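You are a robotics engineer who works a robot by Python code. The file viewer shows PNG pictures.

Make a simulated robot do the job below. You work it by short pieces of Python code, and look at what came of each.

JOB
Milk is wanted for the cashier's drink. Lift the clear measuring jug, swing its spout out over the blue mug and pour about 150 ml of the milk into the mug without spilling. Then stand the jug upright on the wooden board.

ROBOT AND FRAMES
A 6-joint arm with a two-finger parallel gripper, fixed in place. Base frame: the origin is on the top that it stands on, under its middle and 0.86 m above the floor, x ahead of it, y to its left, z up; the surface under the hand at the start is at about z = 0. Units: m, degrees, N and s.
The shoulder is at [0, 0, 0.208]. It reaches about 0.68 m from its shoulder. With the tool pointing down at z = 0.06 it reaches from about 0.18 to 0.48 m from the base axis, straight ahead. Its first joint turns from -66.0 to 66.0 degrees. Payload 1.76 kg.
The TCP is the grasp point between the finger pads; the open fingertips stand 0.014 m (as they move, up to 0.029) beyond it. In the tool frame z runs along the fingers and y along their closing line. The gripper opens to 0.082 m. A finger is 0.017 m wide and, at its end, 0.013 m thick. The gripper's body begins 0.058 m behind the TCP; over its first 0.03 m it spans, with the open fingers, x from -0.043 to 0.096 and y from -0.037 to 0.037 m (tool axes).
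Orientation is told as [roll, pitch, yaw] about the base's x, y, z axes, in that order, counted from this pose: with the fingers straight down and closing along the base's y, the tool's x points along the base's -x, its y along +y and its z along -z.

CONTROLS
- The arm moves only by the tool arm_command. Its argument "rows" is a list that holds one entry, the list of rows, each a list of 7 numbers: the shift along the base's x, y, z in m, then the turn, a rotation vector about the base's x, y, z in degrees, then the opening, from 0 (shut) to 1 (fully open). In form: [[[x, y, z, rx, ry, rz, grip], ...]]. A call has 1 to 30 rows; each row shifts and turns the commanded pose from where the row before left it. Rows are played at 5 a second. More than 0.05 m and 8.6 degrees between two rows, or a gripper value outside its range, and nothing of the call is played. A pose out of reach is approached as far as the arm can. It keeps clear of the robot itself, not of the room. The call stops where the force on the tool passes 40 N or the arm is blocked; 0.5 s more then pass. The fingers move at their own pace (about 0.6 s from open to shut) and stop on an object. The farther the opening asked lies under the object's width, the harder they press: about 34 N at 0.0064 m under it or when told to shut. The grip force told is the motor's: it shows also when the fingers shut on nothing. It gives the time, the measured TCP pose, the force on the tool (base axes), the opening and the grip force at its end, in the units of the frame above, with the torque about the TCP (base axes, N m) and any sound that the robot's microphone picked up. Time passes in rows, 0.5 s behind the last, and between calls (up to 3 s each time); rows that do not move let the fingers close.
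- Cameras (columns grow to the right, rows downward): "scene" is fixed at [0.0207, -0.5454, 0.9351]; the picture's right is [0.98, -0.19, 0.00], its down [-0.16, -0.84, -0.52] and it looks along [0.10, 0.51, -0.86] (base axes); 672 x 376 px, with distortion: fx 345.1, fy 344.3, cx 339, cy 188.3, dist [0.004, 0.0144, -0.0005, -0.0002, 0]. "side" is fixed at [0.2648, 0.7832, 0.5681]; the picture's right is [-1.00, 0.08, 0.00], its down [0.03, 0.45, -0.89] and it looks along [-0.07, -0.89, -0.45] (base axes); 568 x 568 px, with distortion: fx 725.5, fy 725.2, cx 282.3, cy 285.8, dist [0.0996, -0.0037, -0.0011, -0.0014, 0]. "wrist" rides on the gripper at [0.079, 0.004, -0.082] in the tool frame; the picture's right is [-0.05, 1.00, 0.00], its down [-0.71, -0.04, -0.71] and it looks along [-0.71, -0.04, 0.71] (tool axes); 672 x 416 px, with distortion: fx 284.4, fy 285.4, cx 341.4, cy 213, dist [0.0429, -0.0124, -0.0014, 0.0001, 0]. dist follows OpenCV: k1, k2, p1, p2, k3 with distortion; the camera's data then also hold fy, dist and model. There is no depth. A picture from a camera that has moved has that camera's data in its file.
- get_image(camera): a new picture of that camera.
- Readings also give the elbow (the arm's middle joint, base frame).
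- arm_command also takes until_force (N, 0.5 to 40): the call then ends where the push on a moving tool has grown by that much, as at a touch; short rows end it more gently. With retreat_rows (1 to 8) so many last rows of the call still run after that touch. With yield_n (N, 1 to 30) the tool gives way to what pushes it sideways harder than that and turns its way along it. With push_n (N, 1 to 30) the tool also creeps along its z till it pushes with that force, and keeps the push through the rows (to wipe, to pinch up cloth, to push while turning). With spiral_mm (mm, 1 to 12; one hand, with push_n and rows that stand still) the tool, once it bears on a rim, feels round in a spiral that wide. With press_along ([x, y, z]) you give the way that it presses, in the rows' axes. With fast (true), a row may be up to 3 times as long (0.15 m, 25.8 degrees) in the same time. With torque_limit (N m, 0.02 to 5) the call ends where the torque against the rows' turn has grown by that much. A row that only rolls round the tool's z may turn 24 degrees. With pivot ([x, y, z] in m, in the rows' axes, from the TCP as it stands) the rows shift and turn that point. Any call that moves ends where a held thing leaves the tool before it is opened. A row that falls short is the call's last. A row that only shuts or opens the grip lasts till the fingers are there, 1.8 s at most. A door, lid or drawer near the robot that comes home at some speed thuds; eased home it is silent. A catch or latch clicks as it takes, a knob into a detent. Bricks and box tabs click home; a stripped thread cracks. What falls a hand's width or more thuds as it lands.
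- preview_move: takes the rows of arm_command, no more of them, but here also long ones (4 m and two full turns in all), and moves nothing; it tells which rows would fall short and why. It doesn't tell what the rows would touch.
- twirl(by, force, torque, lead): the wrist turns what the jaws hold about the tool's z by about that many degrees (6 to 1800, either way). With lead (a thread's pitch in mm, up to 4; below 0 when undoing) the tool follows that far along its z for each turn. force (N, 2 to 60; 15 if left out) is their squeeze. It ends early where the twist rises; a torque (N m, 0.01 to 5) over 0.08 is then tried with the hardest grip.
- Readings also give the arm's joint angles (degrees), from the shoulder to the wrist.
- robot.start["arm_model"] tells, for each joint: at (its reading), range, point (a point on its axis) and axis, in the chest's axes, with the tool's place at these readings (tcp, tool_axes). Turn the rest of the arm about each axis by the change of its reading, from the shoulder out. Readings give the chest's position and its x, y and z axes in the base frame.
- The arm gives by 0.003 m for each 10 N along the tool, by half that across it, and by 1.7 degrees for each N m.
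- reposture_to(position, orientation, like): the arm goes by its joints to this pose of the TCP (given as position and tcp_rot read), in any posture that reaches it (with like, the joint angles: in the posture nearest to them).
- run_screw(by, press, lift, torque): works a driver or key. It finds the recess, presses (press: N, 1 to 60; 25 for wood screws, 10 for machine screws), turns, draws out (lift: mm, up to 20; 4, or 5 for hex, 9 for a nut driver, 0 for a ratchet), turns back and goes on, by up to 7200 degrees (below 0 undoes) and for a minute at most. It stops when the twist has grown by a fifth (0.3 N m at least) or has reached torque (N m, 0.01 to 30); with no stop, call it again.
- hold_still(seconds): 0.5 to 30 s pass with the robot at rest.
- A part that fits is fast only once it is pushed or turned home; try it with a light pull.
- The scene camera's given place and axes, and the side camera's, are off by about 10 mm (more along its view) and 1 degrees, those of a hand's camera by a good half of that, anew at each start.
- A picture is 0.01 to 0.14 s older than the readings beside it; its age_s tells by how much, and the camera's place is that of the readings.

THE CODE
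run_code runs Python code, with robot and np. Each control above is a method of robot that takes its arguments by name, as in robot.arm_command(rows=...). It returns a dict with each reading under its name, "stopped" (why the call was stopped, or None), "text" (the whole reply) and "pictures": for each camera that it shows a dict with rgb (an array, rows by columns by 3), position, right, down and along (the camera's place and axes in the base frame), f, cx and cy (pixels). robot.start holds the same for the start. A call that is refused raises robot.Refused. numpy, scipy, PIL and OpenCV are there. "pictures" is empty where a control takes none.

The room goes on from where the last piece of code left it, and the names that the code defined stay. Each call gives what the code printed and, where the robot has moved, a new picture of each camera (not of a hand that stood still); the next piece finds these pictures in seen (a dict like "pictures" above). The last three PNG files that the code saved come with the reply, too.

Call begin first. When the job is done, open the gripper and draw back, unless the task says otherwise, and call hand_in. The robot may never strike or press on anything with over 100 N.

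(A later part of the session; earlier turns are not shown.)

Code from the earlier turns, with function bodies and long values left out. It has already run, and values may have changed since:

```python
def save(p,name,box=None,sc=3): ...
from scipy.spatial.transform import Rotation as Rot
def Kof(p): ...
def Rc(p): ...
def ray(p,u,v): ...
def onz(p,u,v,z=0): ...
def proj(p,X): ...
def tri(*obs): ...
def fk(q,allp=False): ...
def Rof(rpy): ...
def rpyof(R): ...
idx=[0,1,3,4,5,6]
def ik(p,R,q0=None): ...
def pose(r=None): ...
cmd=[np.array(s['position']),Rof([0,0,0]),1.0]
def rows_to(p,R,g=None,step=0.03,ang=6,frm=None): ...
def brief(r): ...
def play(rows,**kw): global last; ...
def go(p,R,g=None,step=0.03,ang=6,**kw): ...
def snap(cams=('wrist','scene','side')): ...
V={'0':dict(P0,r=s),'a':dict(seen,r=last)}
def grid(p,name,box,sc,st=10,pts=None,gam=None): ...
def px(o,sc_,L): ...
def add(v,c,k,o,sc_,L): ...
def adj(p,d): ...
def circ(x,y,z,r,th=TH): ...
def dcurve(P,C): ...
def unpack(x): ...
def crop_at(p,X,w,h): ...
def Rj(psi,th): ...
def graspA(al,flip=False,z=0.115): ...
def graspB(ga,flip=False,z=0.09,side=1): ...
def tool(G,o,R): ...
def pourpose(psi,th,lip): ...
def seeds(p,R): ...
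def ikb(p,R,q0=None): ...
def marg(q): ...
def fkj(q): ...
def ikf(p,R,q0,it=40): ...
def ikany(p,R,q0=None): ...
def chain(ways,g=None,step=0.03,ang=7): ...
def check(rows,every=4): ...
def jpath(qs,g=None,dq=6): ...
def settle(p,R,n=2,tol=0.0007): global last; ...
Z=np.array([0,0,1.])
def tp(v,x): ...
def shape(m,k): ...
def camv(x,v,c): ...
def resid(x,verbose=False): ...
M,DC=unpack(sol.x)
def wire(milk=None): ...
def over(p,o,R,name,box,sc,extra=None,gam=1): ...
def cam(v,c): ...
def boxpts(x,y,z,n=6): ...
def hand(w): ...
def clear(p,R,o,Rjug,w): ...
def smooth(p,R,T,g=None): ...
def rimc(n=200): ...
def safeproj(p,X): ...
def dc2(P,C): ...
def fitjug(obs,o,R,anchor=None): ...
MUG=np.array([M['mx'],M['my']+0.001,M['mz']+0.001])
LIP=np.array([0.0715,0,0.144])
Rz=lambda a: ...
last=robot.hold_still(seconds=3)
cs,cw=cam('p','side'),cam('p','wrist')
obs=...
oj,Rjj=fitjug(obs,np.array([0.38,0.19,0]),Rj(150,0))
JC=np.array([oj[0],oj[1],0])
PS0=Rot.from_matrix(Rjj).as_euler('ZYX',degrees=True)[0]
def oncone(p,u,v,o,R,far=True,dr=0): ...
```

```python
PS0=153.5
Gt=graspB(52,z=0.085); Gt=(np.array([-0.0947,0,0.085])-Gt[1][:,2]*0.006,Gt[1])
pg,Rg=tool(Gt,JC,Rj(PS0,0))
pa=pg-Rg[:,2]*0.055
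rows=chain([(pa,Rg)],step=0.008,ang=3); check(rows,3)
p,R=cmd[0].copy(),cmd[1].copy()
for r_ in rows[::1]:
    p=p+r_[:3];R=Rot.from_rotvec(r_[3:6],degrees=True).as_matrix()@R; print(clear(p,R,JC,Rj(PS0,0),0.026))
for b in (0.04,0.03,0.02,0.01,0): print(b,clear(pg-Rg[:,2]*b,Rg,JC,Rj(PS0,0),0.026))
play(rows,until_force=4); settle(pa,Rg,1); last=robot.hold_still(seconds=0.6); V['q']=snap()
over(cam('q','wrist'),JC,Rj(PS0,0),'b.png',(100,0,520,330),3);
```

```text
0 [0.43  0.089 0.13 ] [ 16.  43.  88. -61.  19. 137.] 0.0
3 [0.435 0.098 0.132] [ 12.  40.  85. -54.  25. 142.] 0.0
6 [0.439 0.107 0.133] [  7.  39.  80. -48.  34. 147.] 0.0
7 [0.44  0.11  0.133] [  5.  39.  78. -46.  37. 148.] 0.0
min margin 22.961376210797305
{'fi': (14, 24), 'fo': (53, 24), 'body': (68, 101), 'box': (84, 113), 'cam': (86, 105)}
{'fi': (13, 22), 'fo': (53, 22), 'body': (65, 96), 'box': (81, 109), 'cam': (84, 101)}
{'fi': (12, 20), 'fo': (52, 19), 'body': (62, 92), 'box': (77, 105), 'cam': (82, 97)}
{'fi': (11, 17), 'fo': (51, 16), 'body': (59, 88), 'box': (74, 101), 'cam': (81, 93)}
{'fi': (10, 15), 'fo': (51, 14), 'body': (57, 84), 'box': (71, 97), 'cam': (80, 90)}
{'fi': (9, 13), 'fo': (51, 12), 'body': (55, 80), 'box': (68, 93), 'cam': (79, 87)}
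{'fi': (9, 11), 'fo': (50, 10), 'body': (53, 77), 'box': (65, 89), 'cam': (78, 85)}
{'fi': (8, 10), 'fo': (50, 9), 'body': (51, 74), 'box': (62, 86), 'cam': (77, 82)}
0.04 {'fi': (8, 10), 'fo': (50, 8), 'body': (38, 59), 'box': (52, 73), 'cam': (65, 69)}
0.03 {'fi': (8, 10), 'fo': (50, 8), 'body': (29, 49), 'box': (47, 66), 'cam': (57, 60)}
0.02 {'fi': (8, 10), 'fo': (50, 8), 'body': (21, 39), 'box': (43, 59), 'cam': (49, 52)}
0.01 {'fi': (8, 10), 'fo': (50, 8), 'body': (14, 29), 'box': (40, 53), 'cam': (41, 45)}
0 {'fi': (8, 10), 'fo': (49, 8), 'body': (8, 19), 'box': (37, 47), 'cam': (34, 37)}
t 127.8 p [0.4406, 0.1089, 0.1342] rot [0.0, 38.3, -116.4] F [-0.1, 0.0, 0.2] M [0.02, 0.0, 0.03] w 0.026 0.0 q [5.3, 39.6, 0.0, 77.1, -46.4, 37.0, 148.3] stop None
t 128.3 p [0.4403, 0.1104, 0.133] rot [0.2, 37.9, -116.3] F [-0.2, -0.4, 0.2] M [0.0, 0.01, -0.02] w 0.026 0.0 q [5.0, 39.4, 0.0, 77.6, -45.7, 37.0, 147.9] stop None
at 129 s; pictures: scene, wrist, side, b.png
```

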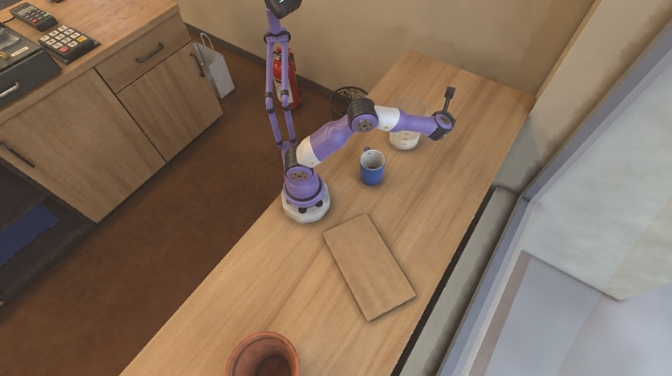

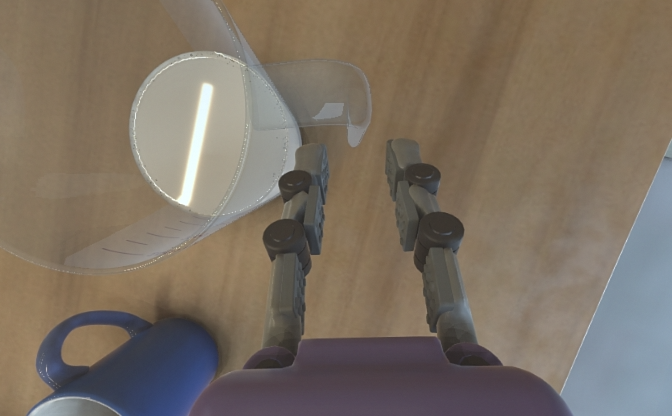

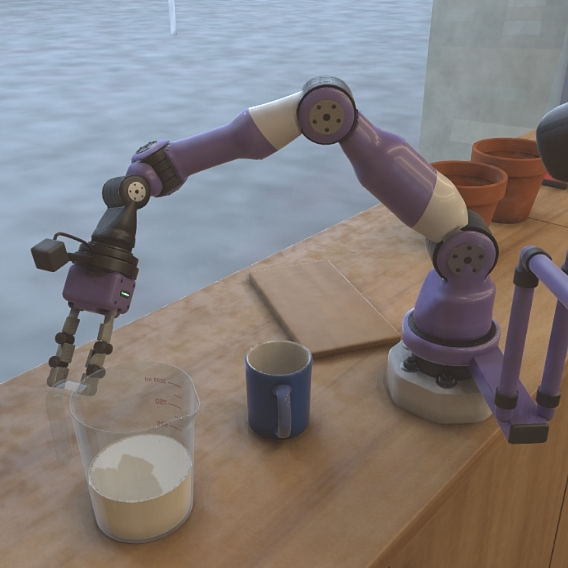

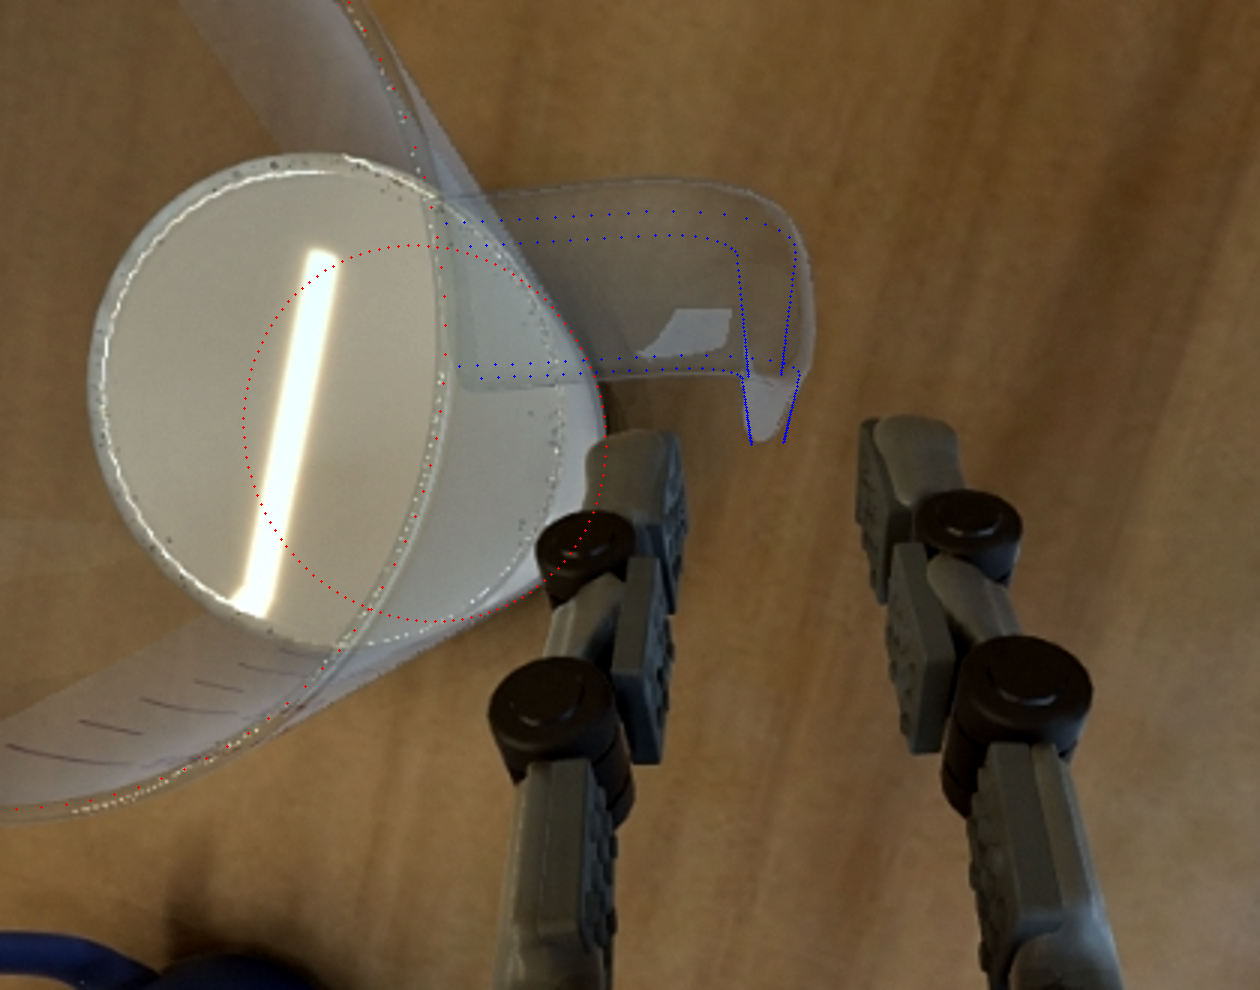

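```python
Ry=lambda a:Rot.from_euler('y',a,degrees=True).as_matrix()
Gt=(Gt[0]+[-0.0005,0,0],Ry(-2)@Gt[1]); pg,Rg=tool(Gt,JC,Rj(PS0,0))
r=go(pg,Rg,step=0.008,until_force=4)
if not r['stopped']:
    settle(pg,Rg,1); V['r0']=snap(('wrist',))
    play([[0,0,0,0,0,0,g] for g in (0.22,0.15,0.10,0.05,0,0,0)])
    last=robot.hold_still(seconds=1.5); print(last['text']); V['r']=snap()
    over(cam('r','wrist'),JC,Rj(PS0,0),'a.png',(0,0,480,380),3);
    grid(V['r']['side'],'b.png',(20,290,220,560),5,gam=1)
```

```text
t 131.4 p [0.4546, 0.1401, 0.0898] rot [-2.6, 37.7, -117.8] F [1.5, 0.1, -0.1] M [0.02, 0.03, -0.02] w 0.026 0.2 q [0.6, 49.5, 0.0, 70.3, -43.3, 34.7, 149.6] stop None
t 131.8 p [0.4573, 0.1404, 0.0896] rot [-2.8, 38.2, -118.3] F [-0.9, 1.0, 0.5] M [-0.04, -0.02, 0.02] w 0.026 0.1 q [0.8, 49.5, 0.0, 70.5, -43.4, 34.0, 149.9] stop None
t 134.2 p [0.4573, 0.1403, 0.0896] rot [-2.9, 38.1, -118.4] F [0.1, -0.3, 0.5] M [0.0, 0.04, 0.04] w 0.0097 28.1 q [0.8, 49.5, 0.0, 70.4, -43.5, 34.0, 149.9] stop None
clock: 135.7
position: [0.4573, 0.1403, 0.0896]
tcp_rot: [-3.0, 38.2, -118.5]
contact_force: [0.4, 0.2, -1.0]
mean force: [0.51, -0.23, -0.08]
moment: [0.02, -0.03, 0.03]
gripper_width: 0.0097
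gripper_force: 27.9
joint angles: [0.8, 49.6, 0.0, 70.4, -43.5, 34.1, 149.9]
elbow: [0.191, -0.003, 0.3378]
chest position: [0.0004, 0.0002, 0.2092]
chest axes: [[1.0, 0.0, 0.0], [0.0, 1.0, 0.0], [0.0, 0.0, 1.0]]
at 136 s; pictures: scene, wrist, side, a.png, b.png
```

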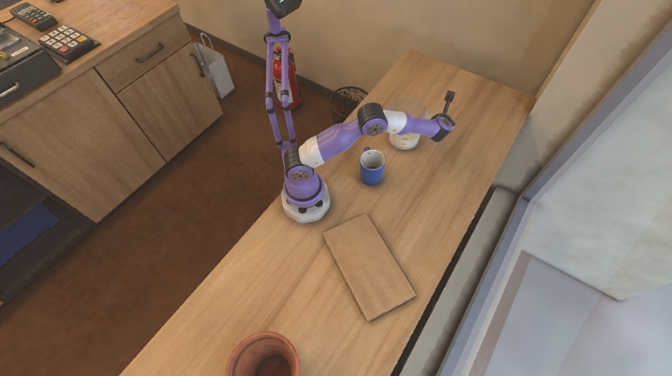

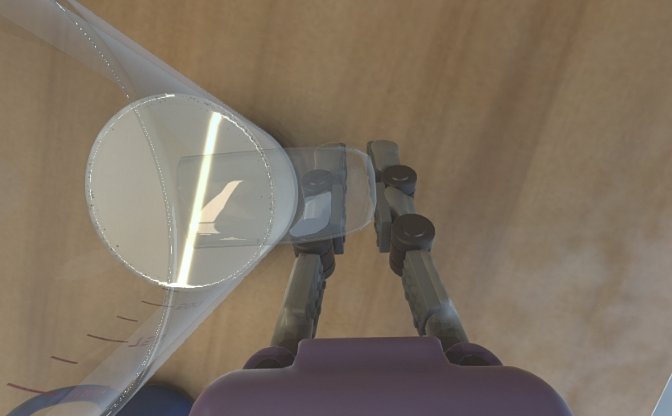

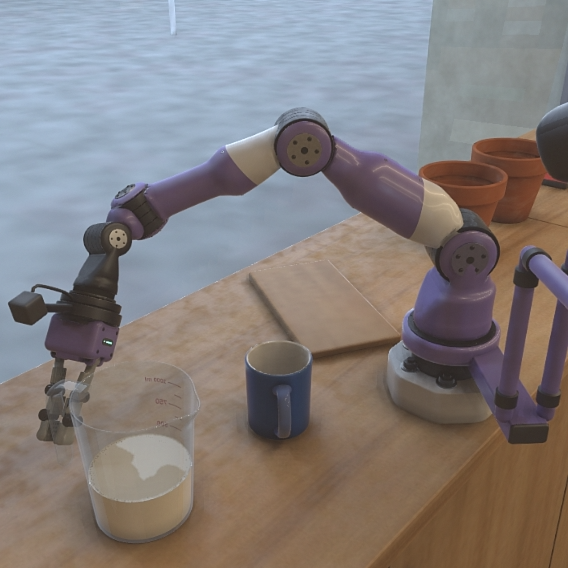

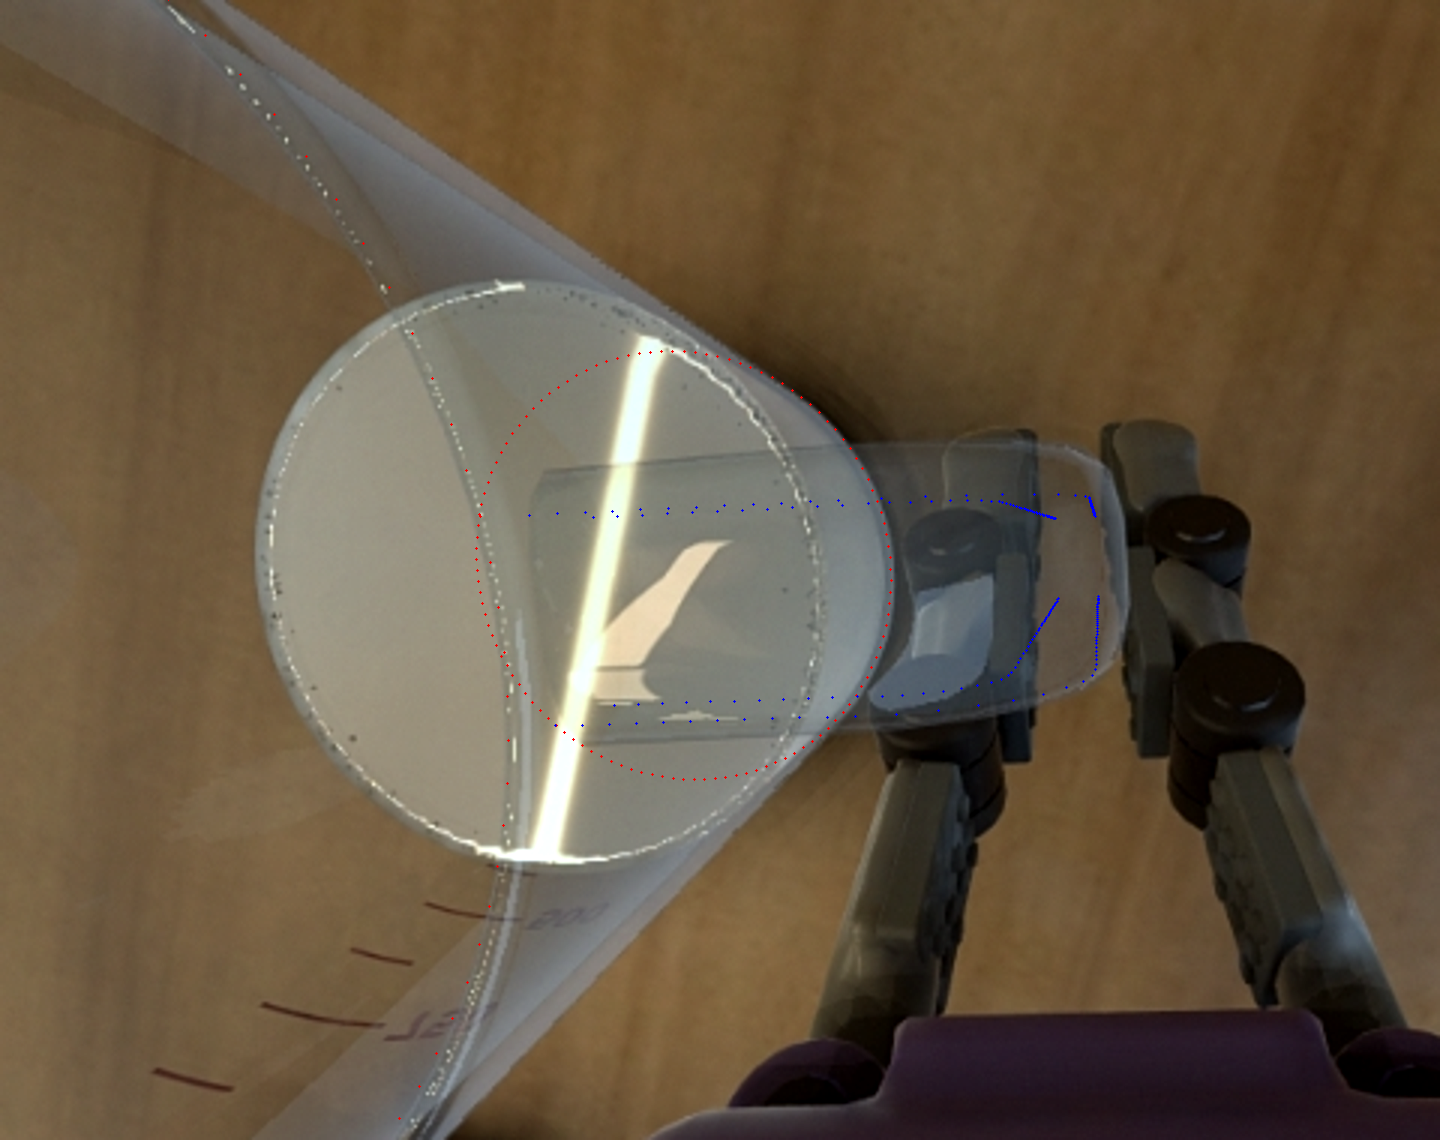

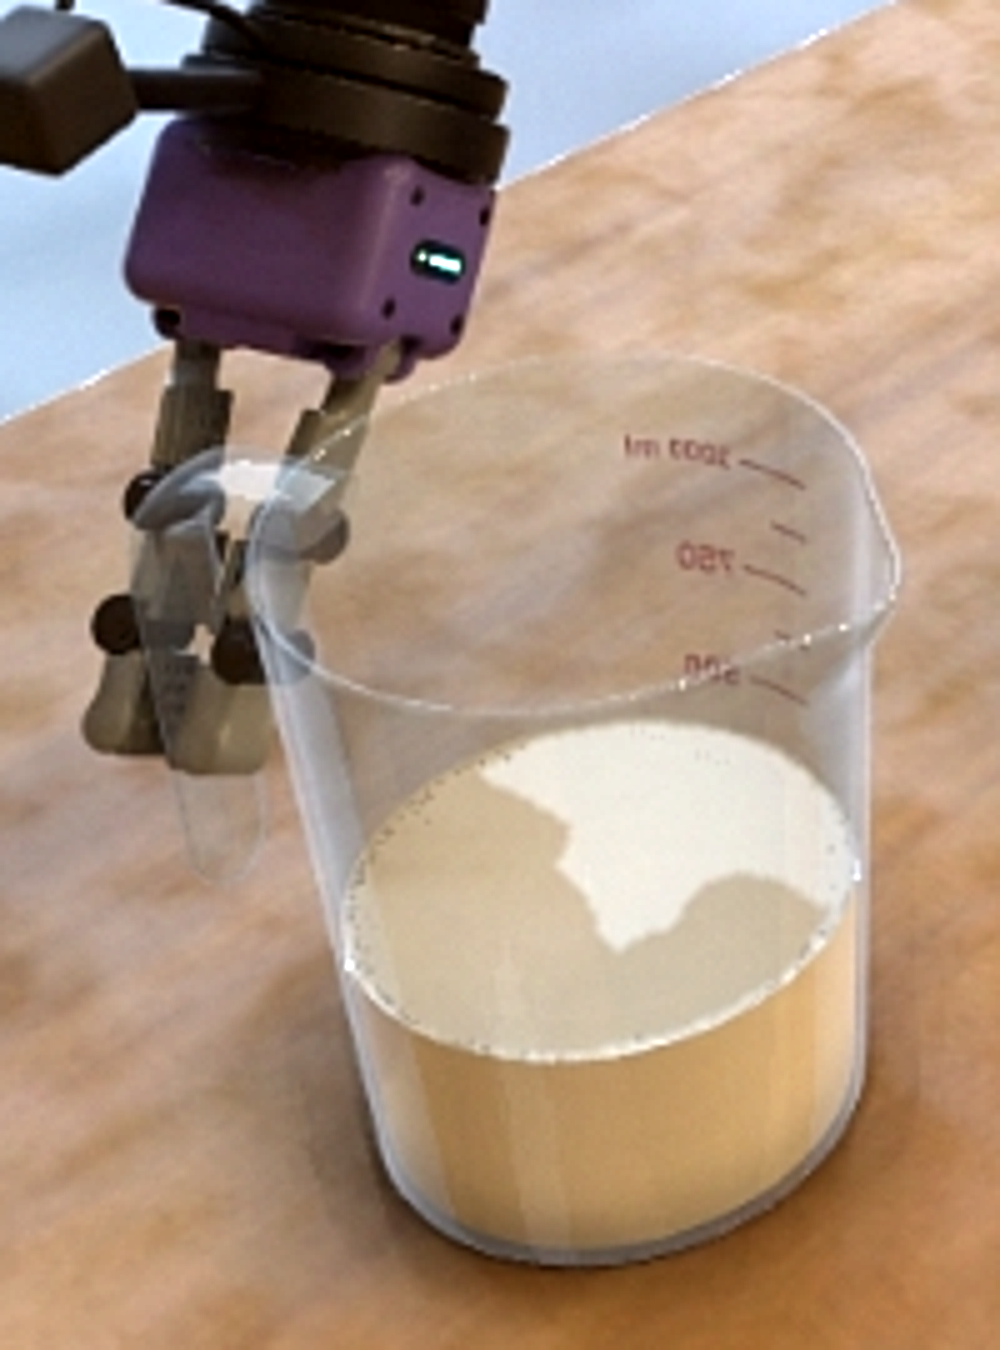

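```python
pm,Rm=pose(); Rjj=Rj(PS0,0); GH=(Rjj.T@(pm-JC),Rjj.T@Rm); GH0=GH
play(smooth(cmd[0]+Z*0.05,cmd[1],4))
last=robot.hold_still(seconds=2)
last=robot.hold_still(seconds=20); print(last['text']); W1=last['mean force']; V['s']=snap()
def jugpose(G=None,r=None):
    G=G or GH; p,R=pose(r); Rjg=R@G[1].T; return p-Rjg@G[0],Rjg
oj,Rjj=jugpose(); print(oj,Rot.from_matrix(Rjj).as_euler('ZYX',degrees=True))
over(cam('s','wrist'),oj,Rjj,'a.png',(0,0,480,380),3);over(cam('s','side'),oj,Rjj,'b.png',(20,240,220,520),5)
# volume against tilt
g=np.mgrid[-.06:.075:.001,-.06:.06:.001,.0045:.145:.001].reshape(3,-1).T
an=np.arctan2(g[:,1],g[:,0]); rin=M['rb']+(M['rt']-M['rb'])*g[:,2]/M['zt']-0.0022+0.013*np.exp(-(an/0.33)**2)*np.clip((g[:,2]-0.105)/0.04,0,1)**1.5
g=g[np.hypot(g[:,0],g[:,1])<rin]; VOX=g
print('vol at level',[(z,(g[:,2]<z).sum()/1000) for z in(0.037,0.0555,0.069,0.0974,0.1233)])
for th in range(52,78,2):
    R=Rj(0,th); print(th,((g@R.T)[:,2]<(R@(LIP-[0.001,0,0]))[2]).sum()/1000)
```

```text
t 140.4 p [0.4565, 0.1399, 0.1395] rot [-2.3, 38.3, -118.1] F [0.5, 0.2, -5.8] M [-0.22, -0.46, -0.01] w 0.0097 28.1 q [1.1, 45.0, 0.0, 66.3, -48.0, 39.8, 157.1] stop None
clock: 162.4
position: [0.4563, 0.1399, 0.1395]
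tcp_rot: [-2.3, 38.3, -118.0]
contact_force: [0.9, -0.3, -5.8]
mean force: [-0.03, -0.02, -5.66]
moment: [-0.3, -0.47, 0.01]
gripper_width: 0.0097
gripper_force: 28.8
joint angles: [1.1, 45.1, 0.0, 66.2, -48.1, 39.9, 157.1]
elbow: [0.1799, -0.0026, 0.3545]
chest position: [0.0004, 0.0002, 0.2092]
chest axes: [[1.0, 0.0, -0.0001], [0.0, 1.0, 0.0], [0.0001, 0.0, 1.0]]
[0.3721 0.1851 0.049 ] [153.5662   0.5526  -0.0828]
vol at level [(0.037, np.float64(257.613)), (0.0555, np.float64(406.155)), (0.069, np.float64(525.693)), (0.0974, np.float64(775.593)), (0.1233, np.float64(1021.865))]
52 418.985
54 371.236
56 325.252
58 281.495
60 239.926
62 201.36
64 165.498
66 132.523
68 102.591
70 75.713
72 52.582
74 33.047
76 17.589
at 162 s; pictures: scene, wrist, side, a.png, b.png
```

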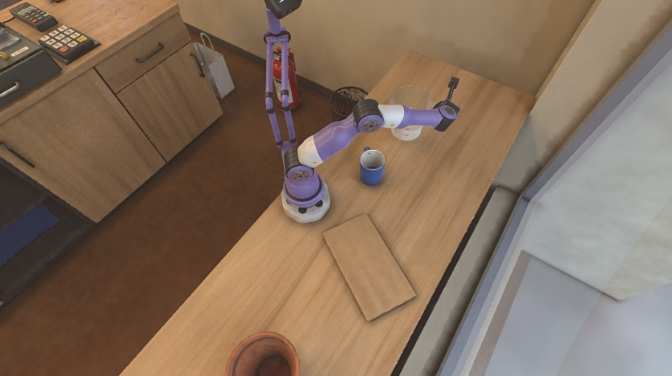

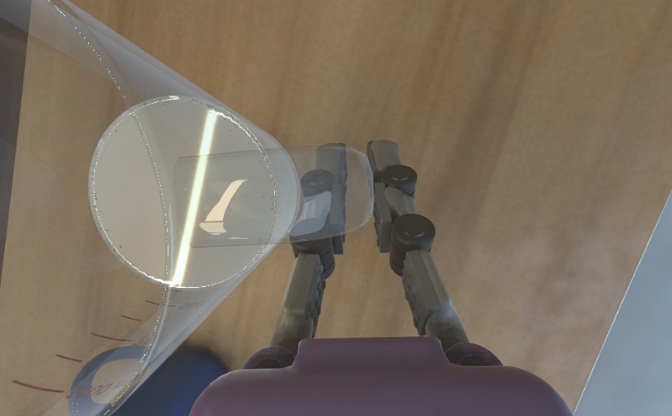

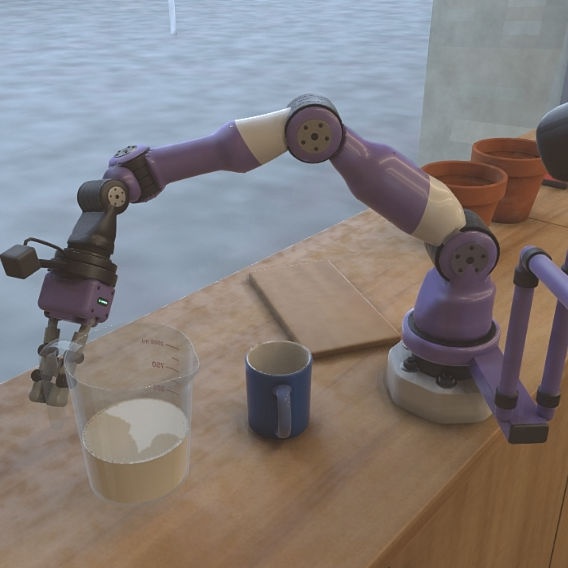

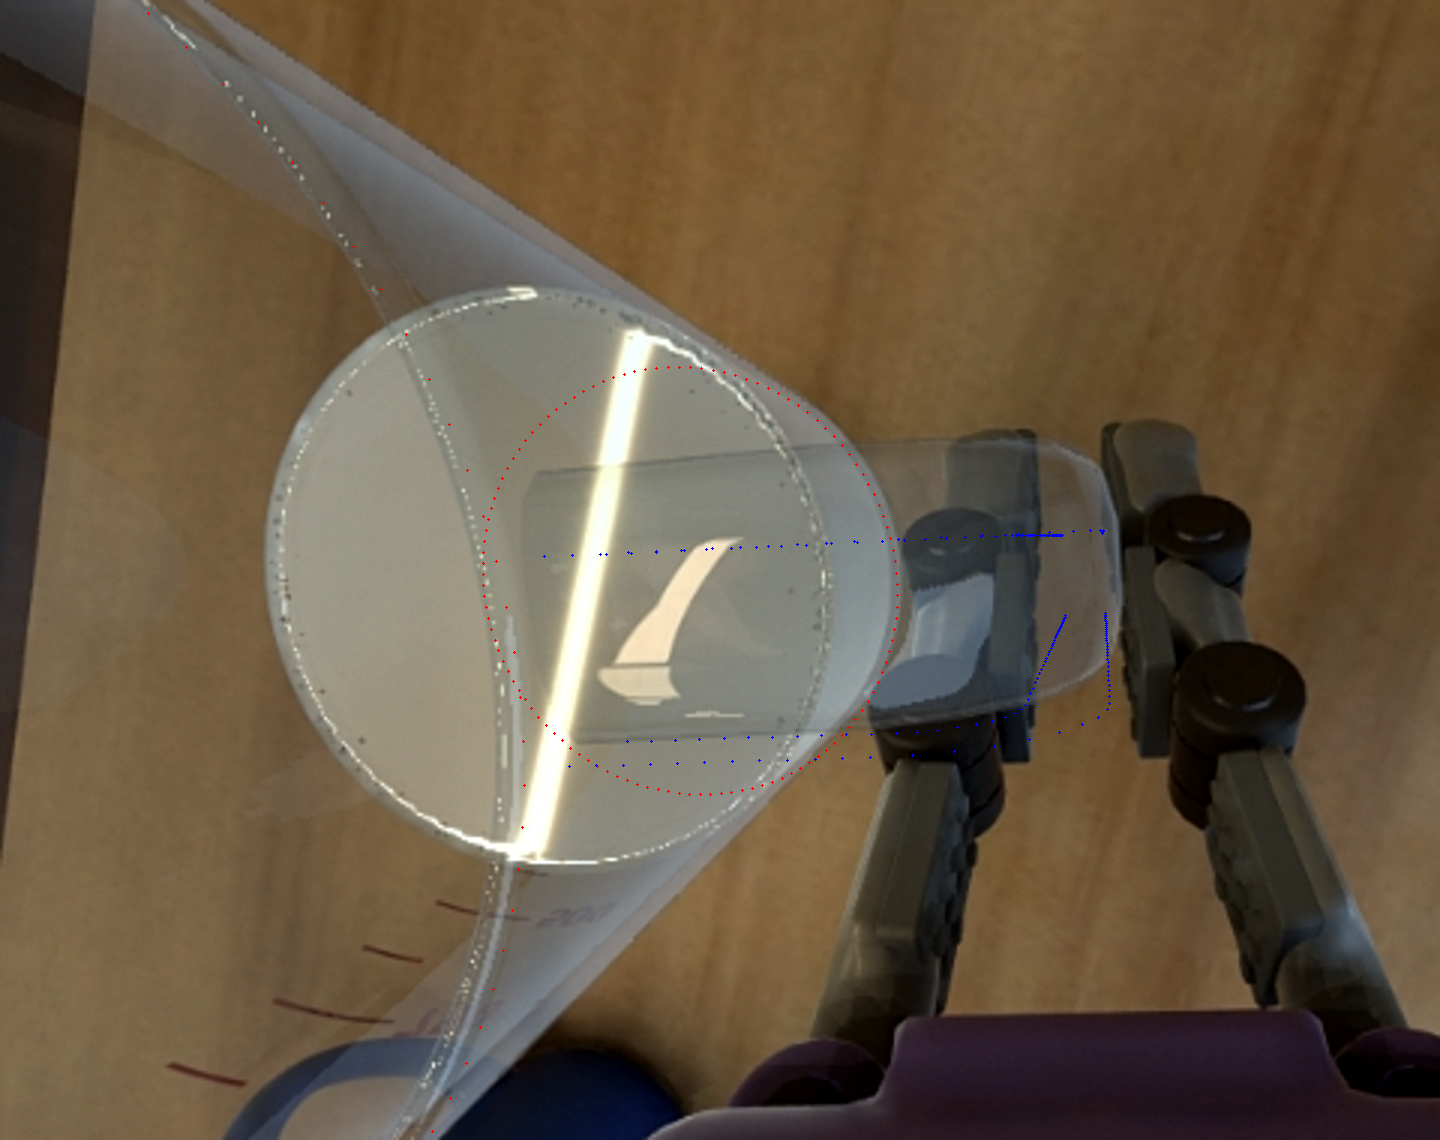

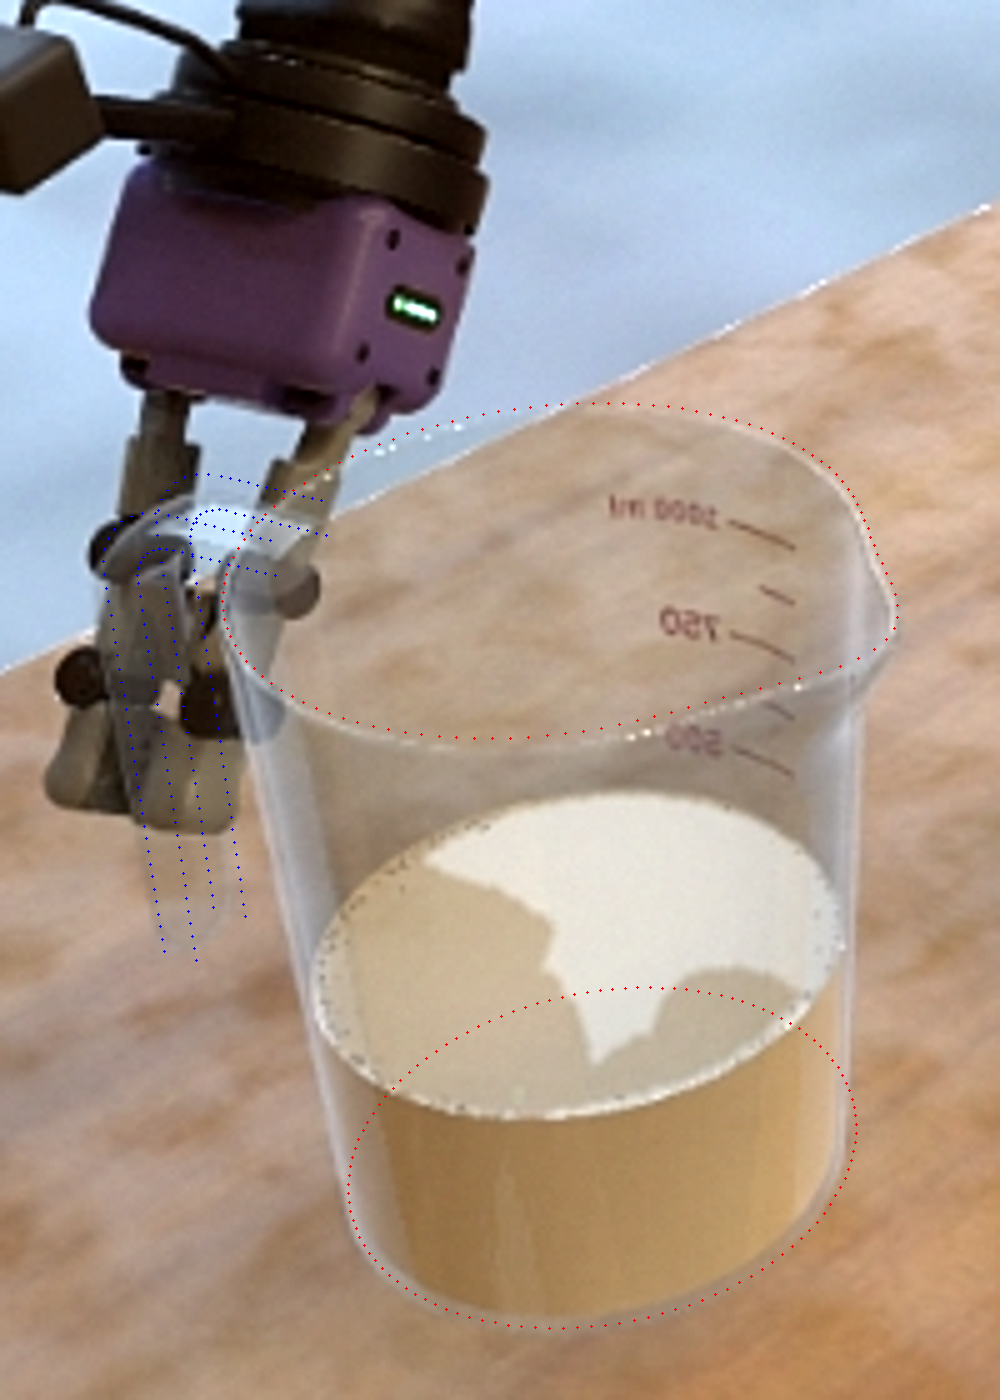

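```python
def jugsurf():
    th,z=np.meshgrid(np.linspace(-np.pi,np.pi,120),np.linspace(0,M['zt'],50)); th=th.ravel();z=z.ravel()
    r=M['rb']+(M['rt']-M['rb'])*z/M['zt']+0.0005+0.013*np.exp(-(th/0.33)**2)*np.clip((z-0.095)/0.05,0,1)
    return np.c_[r*np.cos(th),r*np.sin(th),z]
JS=jugsurf()
def mugclear(o,R):
    X=o+JS@R.T; r=np.hypot(X[:,0]-MUG[0],X[:,1]-MUG[1]); dz=np.maximum(X[:,2]-MUG[2],0)
    d=np.hypot(np.maximum(r-0.0405,0),dz).min()
    hx=np.array([MUG[0],MUG[1]+0.06]); d2=np.hypot(np.maximum(np.hypot(*(X[:,:2]-hx).T)-0.022,0),np.maximum(X[:,2]-0.088,0)).min()
    return round(d*1000),round(d2*1000),round(X[:,2].min()*1000)
def state(G=None):
    G=G or GH; R=cmd[1]@G[1].T; o=cmd[0]-R@G[0]; e=Rot.from_matrix(R).as_euler('ZYX',degrees=True)
    return np.r_[o+R@LIP,e[0]%360,e[1],e[2]]
def st2(x):
    R=Rot.from_euler('ZYX',x[3:6],degrees=True).as_matrix(); return x[:3]-R@LIP,R
def lippath(xs,T,x0=None,ease=True,show=0):
    from scipy.interpolate import PchipInterpolator
    X=np.array([state() if x0 is None else x0]+[np.array(x,float) for x in xs]); n=int(round(T*5))
    u=np.linspace(0,1,n+1); u=u*u*(3-2*u) if ease else u
    S=PchipInterpolator(np.linspace(0,1,len(X)),X)(u); rows=[]; f=list(cmd)
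    for i,x in enumerate(S[1:]):
        o,R=st2(x); p,Rt=tool(GH,o,R); rows.append([*(p-f[0]),*Rot.from_matrix(Rt@f[1].T).as_rotvec(degrees=True),cmd[2]]); f=[p,Rt,cmd[2]]
        if show and (i%show==0 or i==n-1): print('  ',x.round(3),mugclear(o,R))
    return rows
PSP=178.; sP=Rj(PSP,0)[:,0]
def lipx(out,z,th,psi=PSP): return np.r_[MUG[:2]-sP[:2]*out,z,psi,th,0]
print(state())
xs=[np.r_[0.275,0.13,0.195,165,6,0],lipx(0.022,0.17,22,174),lipx(0.010,0.135,42)]
rows=lippath(xs,12,show=5); check(rows,6)
for th in (48,53,57,61,65):
    x=lipx(0.007,0.118,th); print(th,mugclear(*st2(x)),ikany(*tool(GH,*st2(x)))[0][idx].round(0))
print(robot.preview_move(rows=[[[float(x) for x in r_] for r_ in lippath(xs+[lipx(0.007,0.118,53),lipx(0.007,0.118,65)],6)]])['text'])
for v in 'hijklmnopqrs':
    p,R=pose(V[v]['r']); w=V[v]['wrist']; print(v,(R.T@(w['position']-p)).round(4),(R.T@w['along']).round(3))
```

```text
[  0.3065   0.2175   0.1931 153.6535   0.3565   0.2389]
   [  0.306   0.217   0.193 153.684   0.358   0.238] (104, 90, 49)
   [  0.304   0.21    0.194 154.698   0.448   0.209] (98, 85, 50)
   [  0.298   0.193   0.194 156.902   0.973   0.146] (87, 77, 51)
   [  0.29    0.17    0.195 159.935   2.36    0.068] (71, 67, 52)
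   [  0.28    0.143   0.195 163.413   4.723   0.008] (56, 60, 53)
   [  0.268   0.111   0.193 167.062   8.186   0.   ] (41, 57, 54)
   [  0.255   0.075   0.184 170.769  14.155   0.   ] (30, 61, 49)
   [  0.244   0.054   0.172 173.672  20.993   0.   ] (27, 65, 44)
   [  0.239   0.053   0.161 175.524  27.318   0.   ] (25, 62, 42)
   [  0.234   0.053   0.151 176.855  33.217   0.   ] (22, 58, 41)
   [  0.232   0.054   0.142 177.617  38.051   0.   ] (20, 54, 41)
   [  0.231   0.054   0.137 177.938  41.162   0.   ] (18, 52, 41)
   [  0.231   0.054   0.135 178.     42.      0.   ] (17, 51, 41)
0 [0.456 0.14  0.14 ] [  1.  45.  66. -48.  40. 157.] 0.0
6 [0.454 0.133 0.141] [  2.  45.  65. -50.  41. 157.] 0.0
12 [0.451 0.119 0.144] [  5.  46.  64. -54.  43. 155.] 0.0
18 [0.446 0.098 0.151] [  8.  45.  63. -59.  45. 151.] 0.0
24 [0.439 0.075 0.162] [ 12.  44.  64. -62.  46. 146.] 0.0
30 [0.428 0.044 0.172] [ 17.  39.  71. -63.  44. 133.] 0.0
36 [0.418 0.032 0.183] [ 20.  32.  81. -60.  40. 120.] 0.0
42 [0.409 0.039 0.193] [ 20.  26.  91. -56.  33. 109.] 0.0
48 [0.4   0.043 0.201] [ 21.  20.  99. -55.  27. 101.] 0.0
54 [0.394 0.045 0.206] [ 22.  17. 104. -54.  23.  96.] 0.0
59 [0.392 0.045 0.207] [ 22.  16. 105. -54.  22.  94.] 0.0
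min margin 14.843046776752317
48 (5, 40, 37) [ 24.  13. 114. -54.  15.  86.]
53 (9, 41, 47) [ 25.   9. 118. -56.  12.  82.]
57 (11, 42, 56) [ 27.   6. 122. -57.   9.  79.]
61 (14, 43, 66) [ 28.   3. 125. -59.   7.  75.]
65 (17, 43, 75) [ 30.   0. 129. -61.   4.  71.]
every row is in reach
h [ 0.0795  0.0057 -0.0813] [-0.707 -0.039  0.706]
i [ 0.0784  0.0059 -0.0818] [-0.707 -0.04   0.706]
j [ 0.0794  0.0055 -0.0807] [-0.706 -0.038  0.708]
k [ 0.081   0.0051 -0.0827] [-0.707 -0.039  0.706]
l [ 0.0792  0.0035 -0.0809] [-0.707 -0.038  0.706]
m [ 0.0787  0.0049 -0.0806] [-0.706 -0.038  0.708]
n [ 0.0792  0.0039 -0.0819] [-0.706 -0.038  0.707]
o [ 0.0789  0.0055 -0.0813] [-0.706 -0.036  0.707]
p [ 0.0785  0.0039 -0.0802] [-0.707 -0.038  0.707]
q [ 0.0785  0.0052 -0.0822] [-0.707 -0.038  0.706]
r [ 0.0782  0.0053 -0.0822] [-0.707 -0.036  0.707]
s [ 0.08    0.0043 -0.08  ] [-0.704 -0.038  0.709]
at 162 s; pictures: scene, wrist, side
```

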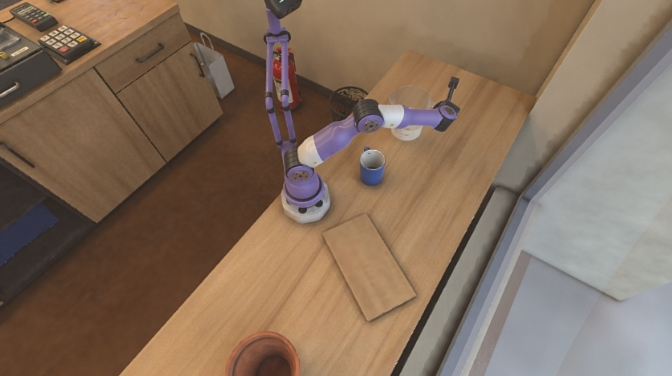

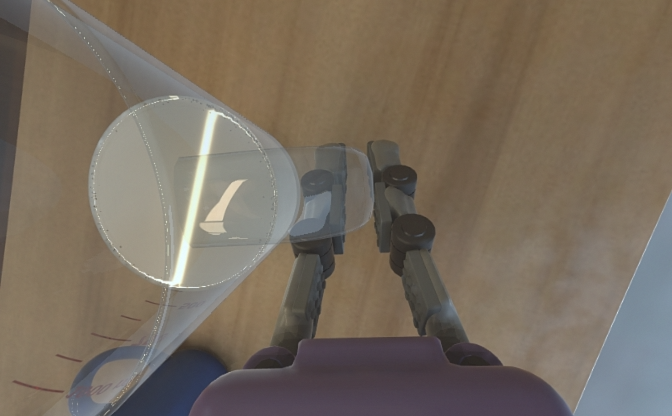

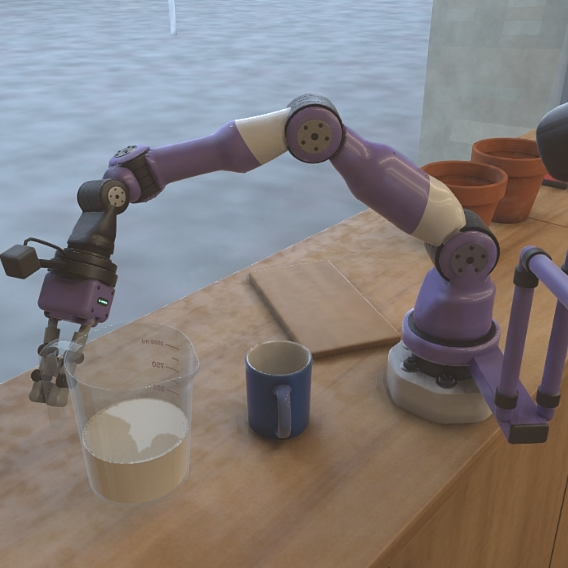

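```python
play(lippath([np.r_[0.268,0.111,0.193,167,8,0]],6))
play(lippath([lipx(0.020,0.168,24,175)],6))
play(lippath([lipx(0.010,0.140,40)],6))
last=robot.hold_still(seconds=15); print(last['text']); V['t']=snap()
oj,Rjj=jugpose(); print(oj,oj+Rjj@LIP,Rot.from_matrix(Rjj).as_euler('ZYX',degrees=True))
mugpts=circ(*MUG,0.04)[::5]
over(cam('t','wrist'),oj,Rjj,'a.png',(0,0,480,416),3,mugpts);over(cam('t','side'),oj,Rjj,'b.png',(70,230,340,480),5,mugpts)
over(cam('t','scene'),oj,Rjj,'c.png',(330,100,460,210),8,mugpts);
```

```text
t 168.5 p [0.4385, 0.0707, 0.1618] rot [7.0, 38.6, -99.0] F [0.4, -0.2, -5.4] M [-0.13, -0.49, -0.02] w 0.0097 28.0 q [13.2, 43.9, 0.0, 63.7, -63.7, 45.8, 145.7] stop None
t 174.6 p [0.4168, 0.0368, 0.1853] rot [26.7, 35.5, -79.2] F [-1.0, 0.5, -6.4] M [-0.04, -0.43, -0.04] w 0.0097 27.9 q [19.9, 30.9, 0.0, 82.4, -59.4, 38.3, 118.0] stop None
t 180.7 p [0.3951, 0.0453, 0.2056] rot [44.4, 29.6, -66.6] F [0.2, 0.5, -5.5] M [-0.05, -0.23, -0.01] w 0.0097 28.1 q [21.4, 17.8, 0.0, 102.7, -54.7, 24.2, 97.3] stop None
clock: 195.7
position: [0.3952, 0.0454, 0.2055]
tcp_rot: [44.4, 29.6, -66.6]
contact_force: [-0.4, -0.2, -4.5]
mean force: [-0.03, -0.07, -5.67]
moment: [-0.01, -0.26, 0.0]
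gripper_width: 0.0097
gripper_force: 27.8
joint angles: [21.4, 17.8, 0.0, 102.7, -54.7, 24.2, 97.3]
elbow: [0.0873, -0.0374, 0.4201]
chest position: [0.0004, 0.0002, 0.2092]
chest axes: [[1.0, 0.0, 0.0], [0.0, 1.0, 0.0], [0.0, 0.0, 1.0]]
[0.3787 0.0491 0.075 ] [0.2317 0.0545 0.1398] [177.7605  39.8282  -0.1386]
at 196 s; pictures: scene, wrist, side, a.png, b.png, c.png
```

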